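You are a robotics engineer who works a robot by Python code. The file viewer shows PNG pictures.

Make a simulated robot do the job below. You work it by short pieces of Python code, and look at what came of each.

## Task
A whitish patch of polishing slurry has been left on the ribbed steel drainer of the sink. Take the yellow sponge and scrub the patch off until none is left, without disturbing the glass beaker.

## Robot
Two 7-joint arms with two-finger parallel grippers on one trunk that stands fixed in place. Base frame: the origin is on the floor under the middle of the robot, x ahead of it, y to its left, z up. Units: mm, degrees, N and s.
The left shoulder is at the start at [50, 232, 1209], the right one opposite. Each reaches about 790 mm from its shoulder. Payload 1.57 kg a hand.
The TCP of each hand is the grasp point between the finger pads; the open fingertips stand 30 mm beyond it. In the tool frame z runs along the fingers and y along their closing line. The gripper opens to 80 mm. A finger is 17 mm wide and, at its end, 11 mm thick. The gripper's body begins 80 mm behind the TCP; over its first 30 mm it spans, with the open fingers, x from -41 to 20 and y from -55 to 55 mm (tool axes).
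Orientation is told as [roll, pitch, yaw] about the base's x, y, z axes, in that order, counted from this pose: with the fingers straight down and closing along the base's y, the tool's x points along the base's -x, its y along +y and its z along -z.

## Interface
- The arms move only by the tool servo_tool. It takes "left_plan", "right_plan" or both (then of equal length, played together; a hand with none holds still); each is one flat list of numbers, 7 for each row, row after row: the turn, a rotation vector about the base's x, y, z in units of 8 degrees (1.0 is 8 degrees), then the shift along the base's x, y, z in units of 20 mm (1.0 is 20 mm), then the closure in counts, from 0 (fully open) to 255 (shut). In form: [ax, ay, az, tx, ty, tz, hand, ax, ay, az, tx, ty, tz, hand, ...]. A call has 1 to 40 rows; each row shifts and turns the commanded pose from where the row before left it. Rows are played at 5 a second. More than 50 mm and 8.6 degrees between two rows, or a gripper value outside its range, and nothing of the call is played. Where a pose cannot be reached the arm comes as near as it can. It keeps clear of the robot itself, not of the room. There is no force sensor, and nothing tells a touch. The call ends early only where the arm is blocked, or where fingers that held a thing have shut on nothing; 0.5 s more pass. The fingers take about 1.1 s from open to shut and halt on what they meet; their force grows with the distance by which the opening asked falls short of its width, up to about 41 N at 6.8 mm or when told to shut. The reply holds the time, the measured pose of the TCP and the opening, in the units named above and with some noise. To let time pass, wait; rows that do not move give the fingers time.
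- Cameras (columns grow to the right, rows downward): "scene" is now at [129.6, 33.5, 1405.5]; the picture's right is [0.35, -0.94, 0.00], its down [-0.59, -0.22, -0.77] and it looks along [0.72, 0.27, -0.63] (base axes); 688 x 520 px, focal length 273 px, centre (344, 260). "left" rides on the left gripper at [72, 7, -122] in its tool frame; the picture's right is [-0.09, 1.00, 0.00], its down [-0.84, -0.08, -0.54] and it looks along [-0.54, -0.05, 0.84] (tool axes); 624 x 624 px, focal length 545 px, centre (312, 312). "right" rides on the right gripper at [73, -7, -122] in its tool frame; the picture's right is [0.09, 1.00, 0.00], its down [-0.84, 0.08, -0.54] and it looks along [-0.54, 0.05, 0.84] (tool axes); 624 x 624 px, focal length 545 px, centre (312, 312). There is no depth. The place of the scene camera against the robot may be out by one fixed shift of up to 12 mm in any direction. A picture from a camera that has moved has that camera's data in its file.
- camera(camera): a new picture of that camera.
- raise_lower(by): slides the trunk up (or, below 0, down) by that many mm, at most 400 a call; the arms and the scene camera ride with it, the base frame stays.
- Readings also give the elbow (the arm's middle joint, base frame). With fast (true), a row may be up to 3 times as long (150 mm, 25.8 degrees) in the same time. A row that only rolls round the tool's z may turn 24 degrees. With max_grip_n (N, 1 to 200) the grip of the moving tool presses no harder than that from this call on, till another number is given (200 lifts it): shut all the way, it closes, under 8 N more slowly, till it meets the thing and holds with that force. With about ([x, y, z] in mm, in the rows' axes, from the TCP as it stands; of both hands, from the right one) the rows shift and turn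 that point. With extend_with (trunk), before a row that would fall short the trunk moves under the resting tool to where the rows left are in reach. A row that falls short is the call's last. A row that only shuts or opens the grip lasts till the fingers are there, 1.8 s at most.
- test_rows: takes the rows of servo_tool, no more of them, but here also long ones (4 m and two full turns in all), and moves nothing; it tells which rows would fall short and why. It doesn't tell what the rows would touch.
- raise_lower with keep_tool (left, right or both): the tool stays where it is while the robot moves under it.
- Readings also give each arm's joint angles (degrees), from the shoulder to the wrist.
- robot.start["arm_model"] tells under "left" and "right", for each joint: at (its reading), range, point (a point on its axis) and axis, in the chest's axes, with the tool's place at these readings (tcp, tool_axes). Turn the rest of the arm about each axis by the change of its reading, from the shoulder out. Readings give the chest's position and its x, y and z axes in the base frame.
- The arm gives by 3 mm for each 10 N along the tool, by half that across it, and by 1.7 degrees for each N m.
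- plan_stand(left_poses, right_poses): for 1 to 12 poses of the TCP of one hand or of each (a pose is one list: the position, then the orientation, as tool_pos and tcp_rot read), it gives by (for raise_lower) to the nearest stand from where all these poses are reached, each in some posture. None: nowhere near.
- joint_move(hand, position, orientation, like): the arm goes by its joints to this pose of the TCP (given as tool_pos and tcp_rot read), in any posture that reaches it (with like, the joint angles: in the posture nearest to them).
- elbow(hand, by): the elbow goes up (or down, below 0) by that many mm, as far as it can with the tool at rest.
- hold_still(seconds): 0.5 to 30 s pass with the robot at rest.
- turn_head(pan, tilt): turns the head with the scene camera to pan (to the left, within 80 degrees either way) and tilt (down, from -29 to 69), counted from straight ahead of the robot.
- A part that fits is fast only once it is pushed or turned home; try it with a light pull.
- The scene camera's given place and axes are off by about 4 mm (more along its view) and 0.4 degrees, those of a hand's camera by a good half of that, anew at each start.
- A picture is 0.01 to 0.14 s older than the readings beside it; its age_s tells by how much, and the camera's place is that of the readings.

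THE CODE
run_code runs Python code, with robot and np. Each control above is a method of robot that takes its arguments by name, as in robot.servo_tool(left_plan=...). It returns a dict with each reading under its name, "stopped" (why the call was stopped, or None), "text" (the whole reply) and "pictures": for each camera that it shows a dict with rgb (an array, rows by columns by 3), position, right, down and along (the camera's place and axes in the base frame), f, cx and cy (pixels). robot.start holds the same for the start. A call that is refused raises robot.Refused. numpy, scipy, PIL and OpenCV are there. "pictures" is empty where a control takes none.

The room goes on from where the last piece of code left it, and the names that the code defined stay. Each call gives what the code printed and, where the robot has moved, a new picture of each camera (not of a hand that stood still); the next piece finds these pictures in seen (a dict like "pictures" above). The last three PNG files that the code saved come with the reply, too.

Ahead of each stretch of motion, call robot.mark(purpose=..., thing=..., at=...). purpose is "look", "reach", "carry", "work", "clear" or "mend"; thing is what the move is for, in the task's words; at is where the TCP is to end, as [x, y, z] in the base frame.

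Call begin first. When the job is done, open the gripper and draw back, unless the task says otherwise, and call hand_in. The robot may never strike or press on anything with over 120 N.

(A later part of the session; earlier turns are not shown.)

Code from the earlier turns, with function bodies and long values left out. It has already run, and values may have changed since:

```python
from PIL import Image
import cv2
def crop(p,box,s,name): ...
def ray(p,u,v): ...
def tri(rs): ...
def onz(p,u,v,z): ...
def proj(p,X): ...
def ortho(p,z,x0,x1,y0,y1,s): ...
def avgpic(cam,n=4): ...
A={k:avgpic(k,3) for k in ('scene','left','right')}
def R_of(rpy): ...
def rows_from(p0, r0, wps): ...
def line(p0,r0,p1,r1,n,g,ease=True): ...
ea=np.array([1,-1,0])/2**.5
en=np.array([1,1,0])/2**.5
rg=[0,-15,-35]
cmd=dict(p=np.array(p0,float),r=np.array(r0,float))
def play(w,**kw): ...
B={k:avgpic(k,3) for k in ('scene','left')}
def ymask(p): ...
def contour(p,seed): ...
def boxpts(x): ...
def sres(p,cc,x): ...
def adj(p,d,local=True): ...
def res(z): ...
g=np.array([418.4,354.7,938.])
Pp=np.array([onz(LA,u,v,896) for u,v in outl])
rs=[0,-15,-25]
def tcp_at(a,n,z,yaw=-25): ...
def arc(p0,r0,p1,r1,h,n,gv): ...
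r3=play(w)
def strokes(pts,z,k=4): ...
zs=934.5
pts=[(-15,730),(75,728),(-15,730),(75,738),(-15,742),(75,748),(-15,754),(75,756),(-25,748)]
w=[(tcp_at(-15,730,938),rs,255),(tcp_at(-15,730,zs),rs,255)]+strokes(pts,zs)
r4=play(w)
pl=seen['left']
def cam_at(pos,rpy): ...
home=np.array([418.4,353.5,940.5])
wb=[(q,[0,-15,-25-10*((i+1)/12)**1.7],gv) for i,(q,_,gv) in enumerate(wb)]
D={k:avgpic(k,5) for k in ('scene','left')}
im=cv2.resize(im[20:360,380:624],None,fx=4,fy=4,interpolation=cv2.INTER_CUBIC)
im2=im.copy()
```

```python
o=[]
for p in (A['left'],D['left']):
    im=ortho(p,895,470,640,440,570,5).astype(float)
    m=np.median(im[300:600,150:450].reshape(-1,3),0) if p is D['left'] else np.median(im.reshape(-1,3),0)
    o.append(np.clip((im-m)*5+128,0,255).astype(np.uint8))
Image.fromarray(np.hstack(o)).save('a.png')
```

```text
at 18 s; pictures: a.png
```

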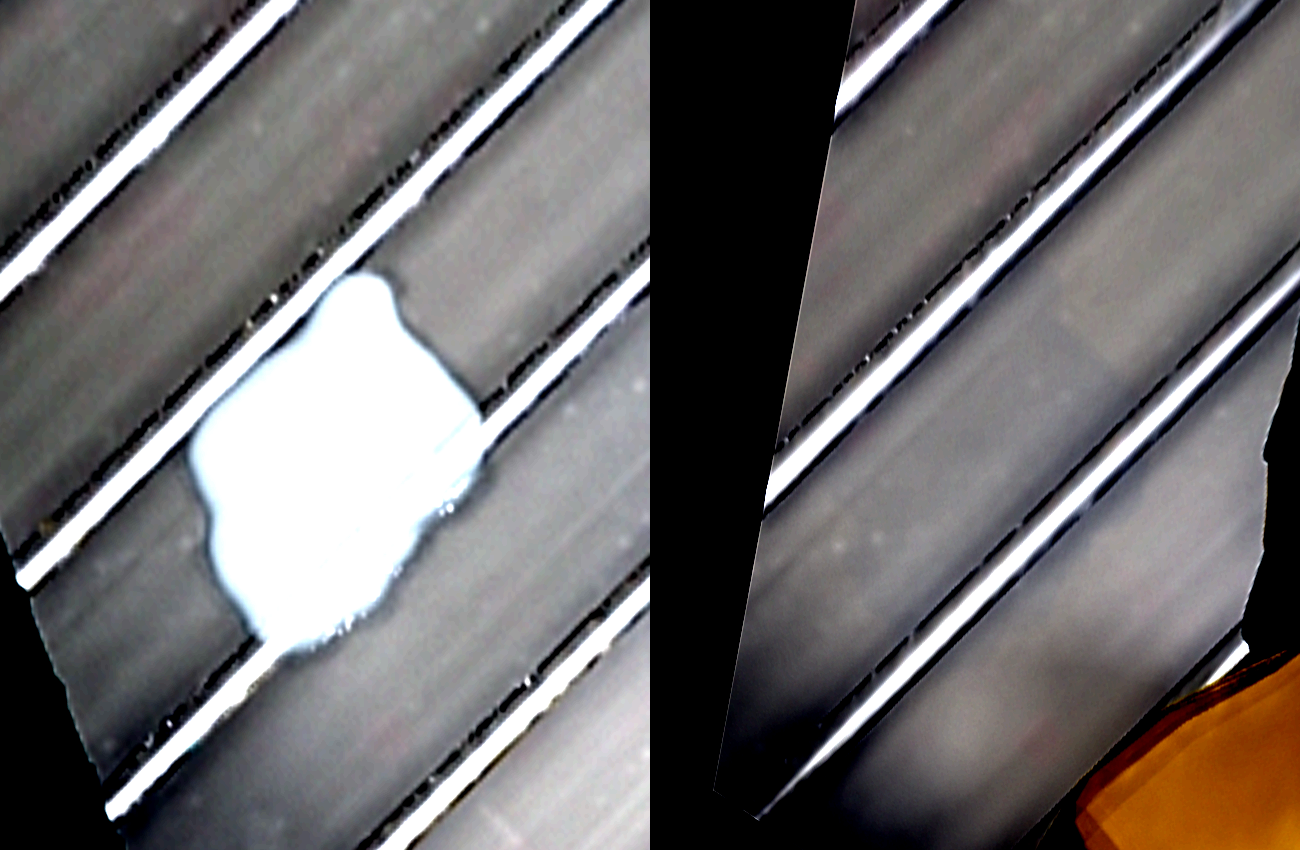

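```python
ps=[robot.camera(camera='left')['pictures']['left'] for _ in range(10)]
pf=dict(ps[0]);pf['rgb']=np.mean([q['rgb'].astype(np.float32) for q in ps],0)
im=cv2.GaussianBlur(ortho(pf,895,470,640,440,570,5),(0,0),2)
m=np.median(im[300:600,150:450].reshape(-1,3),0)
e=np.clip((im-m)*14+128,0,255).astype(np.uint8)
e2=e.copy();cv2.polylines(e2,[np.c_[(570-Pp[:,1])*5,(640-Pp[:,0])*5].astype(np.int32)],True,(255,0,0),1)
d=im[...,2]-im[...,0];d=np.clip((d-np.median(d[300:600,150:450]))*25+128,0,255).astype(np.uint8)
Image.fromarray(np.hstack([e,e2,np.dstack([d]*3)])).save('a.png')
```

```text
at 18 s; pictures: a.png
```

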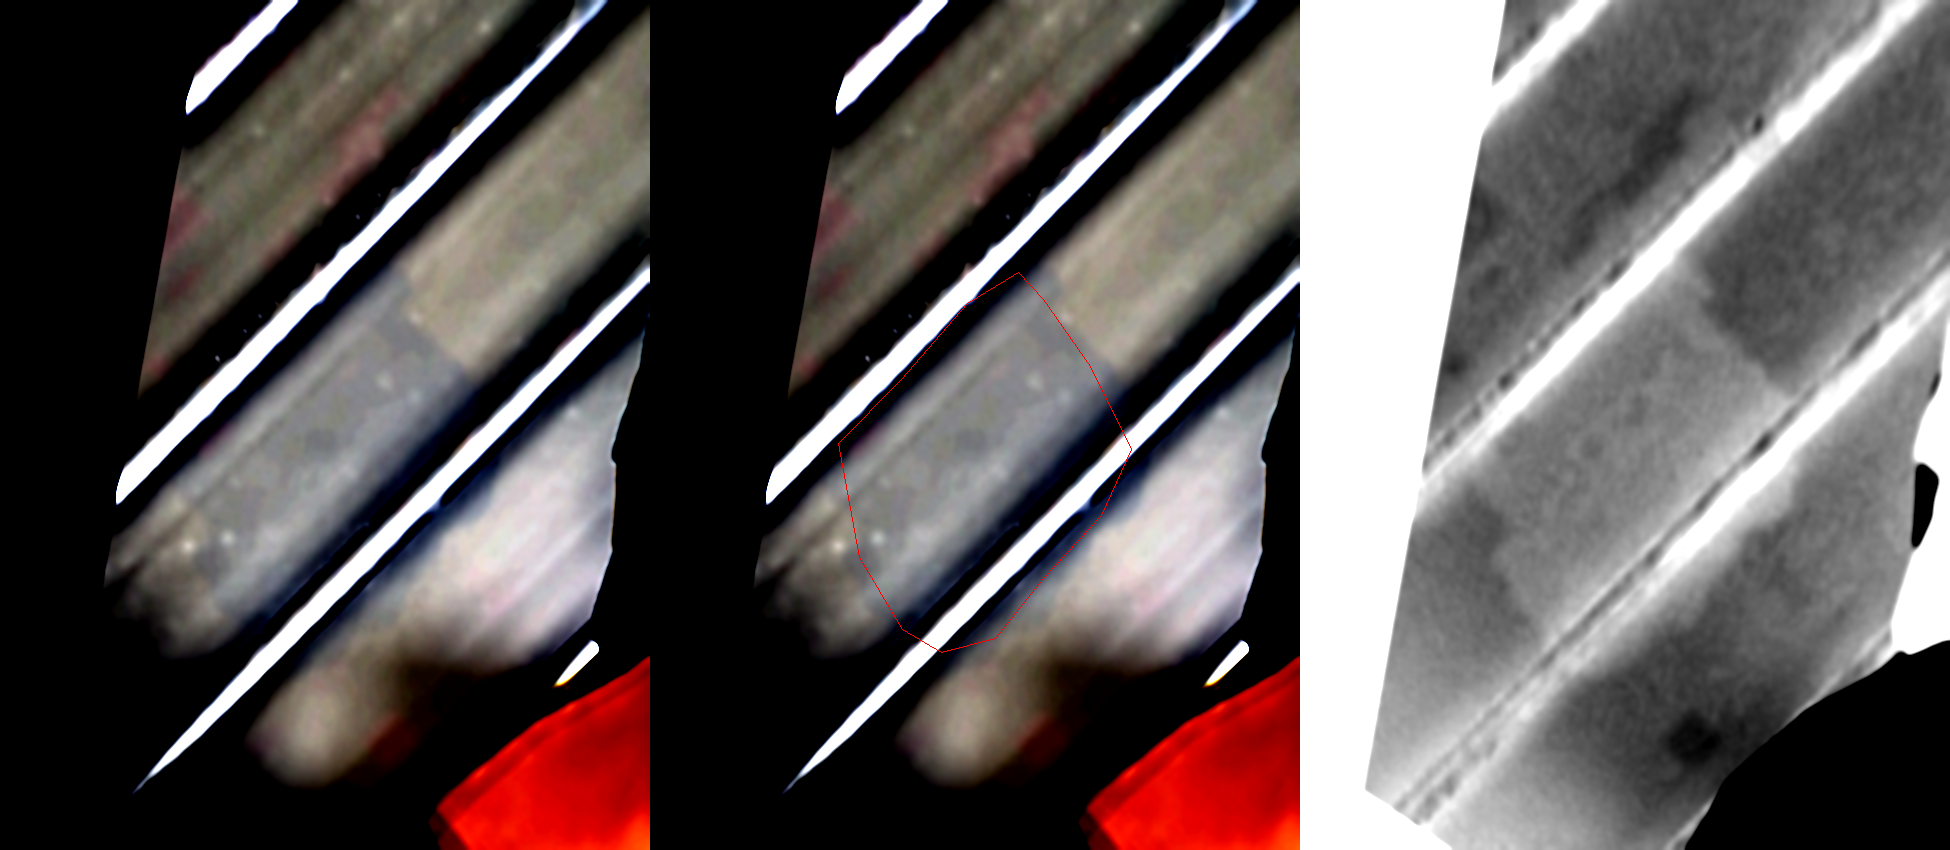

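```python
def favg(cam,n=8):
    ps=[robot.camera(camera=cam)['pictures'][cam] for _ in range(n)]
    p=dict(ps[0]);p['rgb']=np.mean([q['rgb'].astype(np.float32) for q in ps],0);return p
def prof(p,As,n0=740,n1=758,z=895):
    out=[]
    for a in As:
        X=np.array([(a+da)*ea+n*en+[0,0,z] for n in np.arange(n0,n1,.5) for da in(-1,0,1)])
        uv=proj(p,X).astype(np.float32)-.5
        out.append(cv2.remap(p['rgb'].astype(np.float32),uv[None,:,0],uv[None,:,1],cv2.INTER_LINEAR)[0].mean(0))
    return np.array(out)
As=np.arange(-16,84,4)
pr0=prof(pf,As)
print(robot.hold_still(seconds=6)['clock'])
pf2=favg('left');pr1=prof(pf2,As)
np.set_printoptions(precision=1,linewidth=150)
print(np.c_[As,prof(A['left'],As),pr0,pr0[:,2]-pr0[:,0],pr1,pr1[:,2]-pr1[:,0]])
```

```text
24.4
[[-16.  143.  139.6 126.2 124.8 121.1 108.5 -16.4 120.7 117.  104.7 -15.9]
 [-12.  144.4 140.9 127.5 127.6 123.8 110.9 -16.8 123.3 119.5 107.  -16.2]
 [ -8.  145.8 142.2 129.  130.  126.1 113.  -17.1 125.6 121.8 109.1 -16.5]
 [ -4.  144.8 141.6 128.4 131.1 127.2 114.1 -17.  126.9 123.1 110.4 -16.5]
 [  0.  150.9 149.8 138.4 132.  128.3 115.4 -16.6 128.2 124.5 111.7 -16.5]
 [  4.  162.2 162.7 152.9 132.9 129.2 116.3 -16.5 129.1 125.3 112.5 -16.6]
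 [  8.  170.1 172.5 163.6 132.6 129.2 116.5 -16.1 129.3 125.6 112.8 -16.5]
 [ 12.  178.2 181.1 172.8 133.  129.4 116.8 -16.1 129.7 126.1 113.2 -16.5]
 [ 16.  180.5 183.2 174.7 133.1 129.5 116.9 -16.2 129.9 126.1 113.3 -16.5]
 [ 20.  180.7 183.5 175.2 133.2 129.7 117.1 -16.1 130.1 126.3 113.5 -16.6]
 [ 24.  181.1 183.8 175.2 132.9 129.5 116.9 -16.  129.7 126.  113.2 -16.5]
 [ 28.  180.5 183.2 175.  132.8 129.4 116.7 -16.1 129.5 125.7 113.  -16.5]
 [ 32.  179.7 182.7 174.5 132.4 129.1 116.6 -15.9 129.1 125.4 112.8 -16.4]
 [ 36.  180.  183.1 174.7 132.5 129.1 116.5 -16.  128.8 125.2 112.5 -16.2]
 [ 40.  180.2 183.3 175.1 132.5 129.1 116.5 -16.  128.8 125.  112.5 -16.3]
 [ 44.  180.2 183.3 175.  132.8 129.3 116.9 -15.9 129.2 125.4 112.8 -16.4]
 [ 48.  179.6 183.1 174.9 132.8 129.3 116.9 -15.9 129.3 125.5 112.9 -16.4]
 [ 52.  179.6 183.  174.9 132.8 129.4 116.9 -16.  129.4 125.6 113.  -16.4]
 [ 56.  179.4 182.2 173.9 132.3 128.8 116.3 -16.  128.7 125.1 112.5 -16.1]
 [ 60.  163.5 164.  154.  132.  128.5 116.1 -15.9 128.4 124.7 112.2 -16.2]
 [ 64.  152.8 148.8 135.2 134.1 130.1 116.8 -17.4 130.1 126.1 113.1 -17. ]
 [ 68.  153.9 149.5 135.5 134.6 130.4 116.8 -17.8 130.3 126.3 113.  -17.3]
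 [ 72.  154.1 149.5 135.6 134.3 130.4 116.5 -17.8 130.  126.4 112.8 -17.2]
 [ 76.  154.6 150.  136.  134.6 130.4 116.8 -17.8 130.3 126.3 113.1 -17.2]
 [ 80.  154.6 150.1 136.  134.4 130.3 116.6 -17.7 129.9 126.1 112.8 -17.2]]
at 24 s; pictures: scene
```

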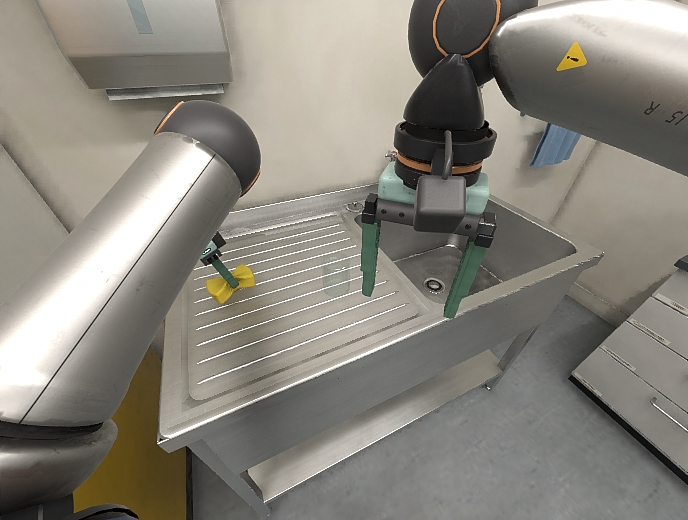

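```python
robot.mark(purpose='carry',thing='yellow sponge',at=home.tolist())
r6=play(wb[6:])
if r6['stopped'] is None and abs(r6['left_tool_pos'][2]-940.5)<3.5:
    up=home+[-26,18,120]
    robot.mark(purpose='clear',thing='yellow sponge',at=up.tolist())
    r7=play([(home,rg,0)]+line(home,rg,up,rg,6,0))
    E={k:avgpic(k,3) for k in ('scene','left')}
    a=[Image.fromarray(p['scene']['rgb']).crop((180,215,380,365)).resize((1000,750),Image.BICUBIC) for p in (B,E)]
    Image.fromarray(np.hstack(a)).save('a.png')
```

```text
cmd {'p': array([418.4, 353.5, 940.5]), 'r': array([  0., -15., -35.])} stopped None
clock: 26.0
left_tool_pos: [418.7, 355.7, 939.9]
left_tcp_rot: [0.1, -15.3, -35.1]
left_width: 20.4
left_joint angles: [117.5, -12.5, 135.3, 109.7, 88.3, 54.7, 55.4]
left_elbow: [317.7, 182.5, 1331.4]
right_tool_pos: [344.0, 41.5, 1202.5]
right_tcp_rot: [0.1, -0.1, 0.0]
right_width: 80.0
right_joint angles: [113.1, 3.4, -76.8, 86.3, -67.1, 104.8, -91.3]
right_elbow: [321.9, -233.6, 1328.7]
left joints allow a turn about the tool's z of: [230.0, -110.0]
trunk travel left (down, up): [-378.0, 65.0]
chest position: [-0.7, -0.1, 1210.7]
chest axes: [[1.0, 0.0, 0.0005], [0.0, 1.0, 0.0003], [-0.0005, -0.0003, 1.0]]
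head pan, tilt: [20.5, 39.4]
cmd {'p': array([ 392.4,  371.5, 1060.5]), 'r': array([  0., -15., -35.])} stopped None
clock: 28.6
left_tool_pos: [393.3, 373.2, 1059.2]
left_tcp_rot: [-0.2, -14.9, -35.1]
left_width: 80.0
left_joint angles: [132.0, -16.8, 123.9, 114.1, 71.5, 66.9, 62.4]
left_elbow: [270.2, 163.5, 1394.2]
right_tool_pos: [344.5, 41.9, 1202.2]
right_tcp_rot: [0.1, 0.0, 0.0]
right_width: 80.0
right_joint angles: [113.2, 3.4, -76.8, 86.2, -67.1, 104.9, -91.4]
right_elbow: [321.9, -233.6, 1328.7]
left joints allow a turn about the tool's z of: [250.0, -110.0]
trunk travel left (down, up): [-378.0, 65.0]
chest position: [0.0, -0.1, 1209.4]
chest axes: [[1.0, 0.0, -0.0001], [0.0, 1.0, -0.0001], [0.0001, 0.0001, 1.0]]
head pan, tilt: [20.5, 39.4]
scene [array([ 129.7,   33.5, 1405.4]), array([ 129.7,   33.5, 1405.4]), array([ 129.7,   33.5, 1405.4])]
left [array([ 311.8,  437.7, 1157.8]), array([ 311.8,  437.7, 1157.8]), array([ 311.8,  437.7, 1157.8])]
at 29 s; pictures: scene, left, a.png
```

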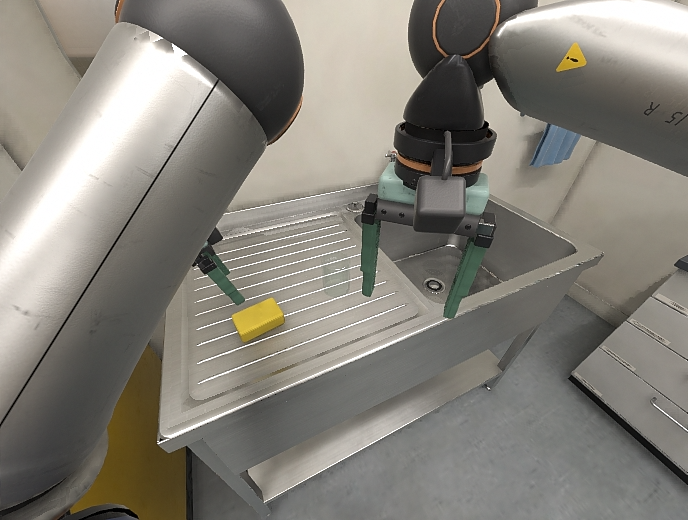

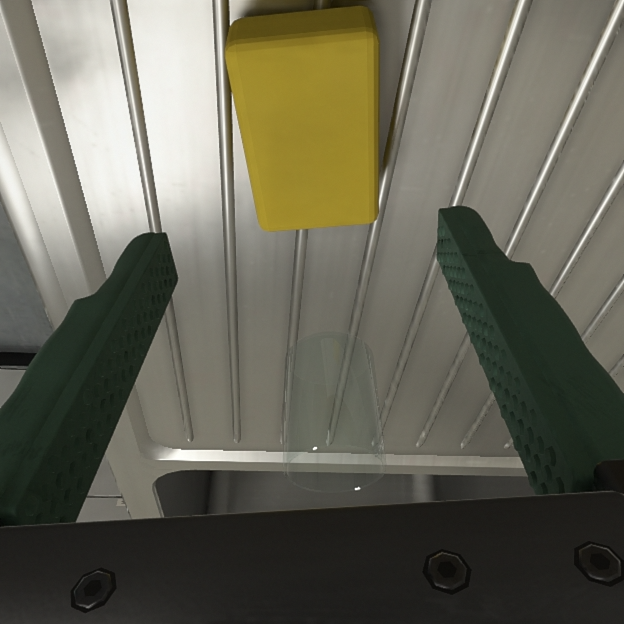

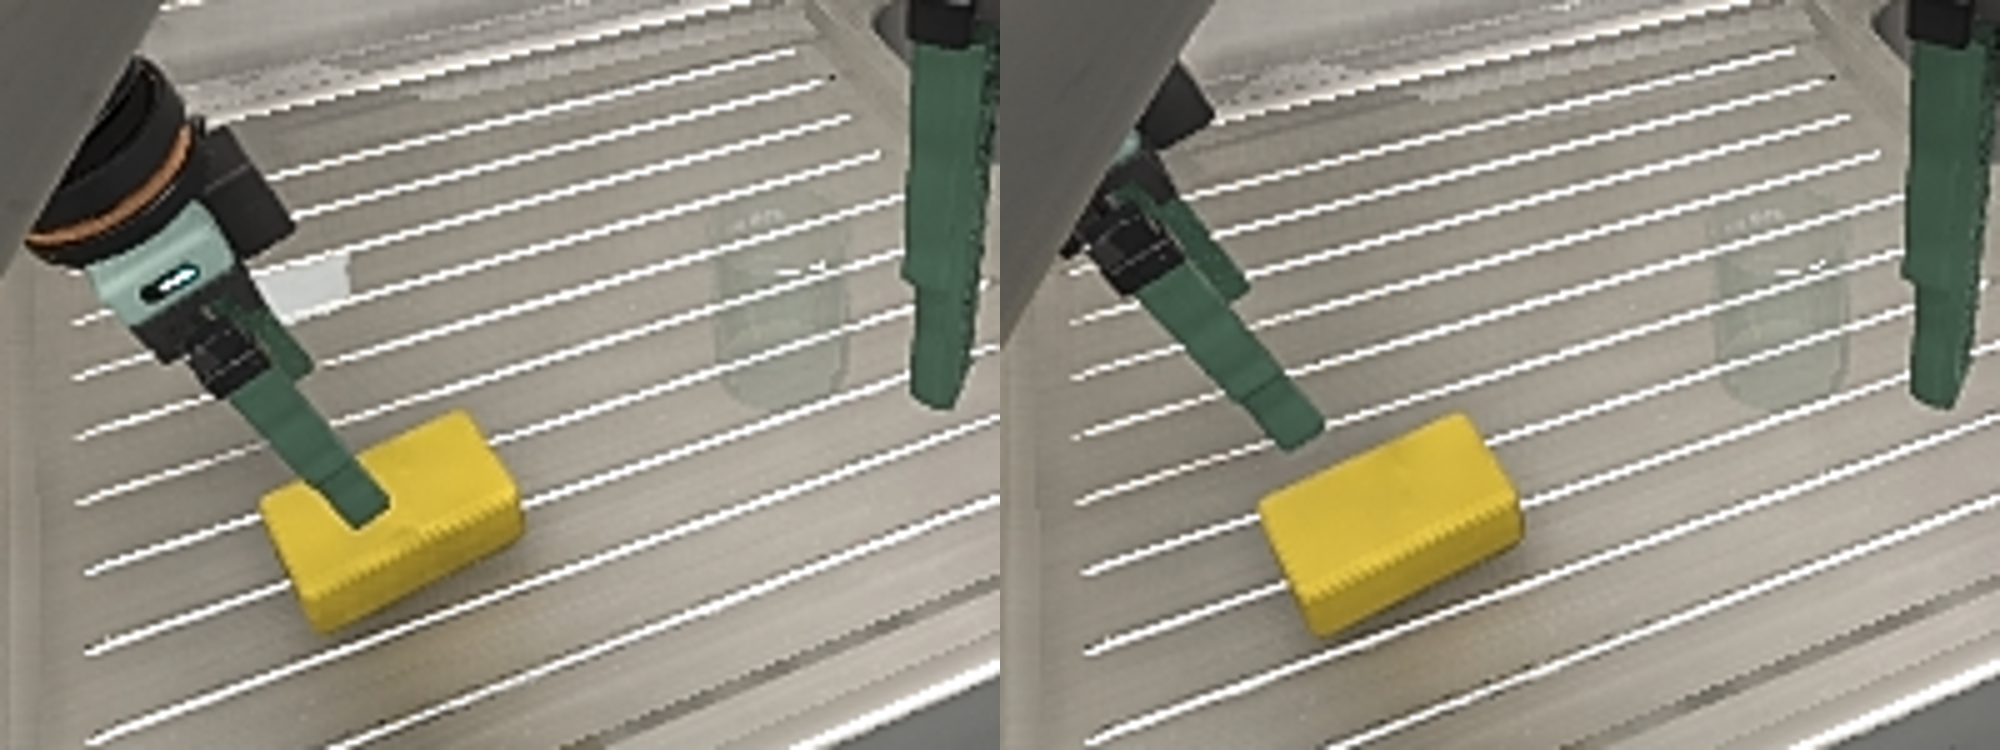

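Request:
hand_in()

```text
Handed in.
```

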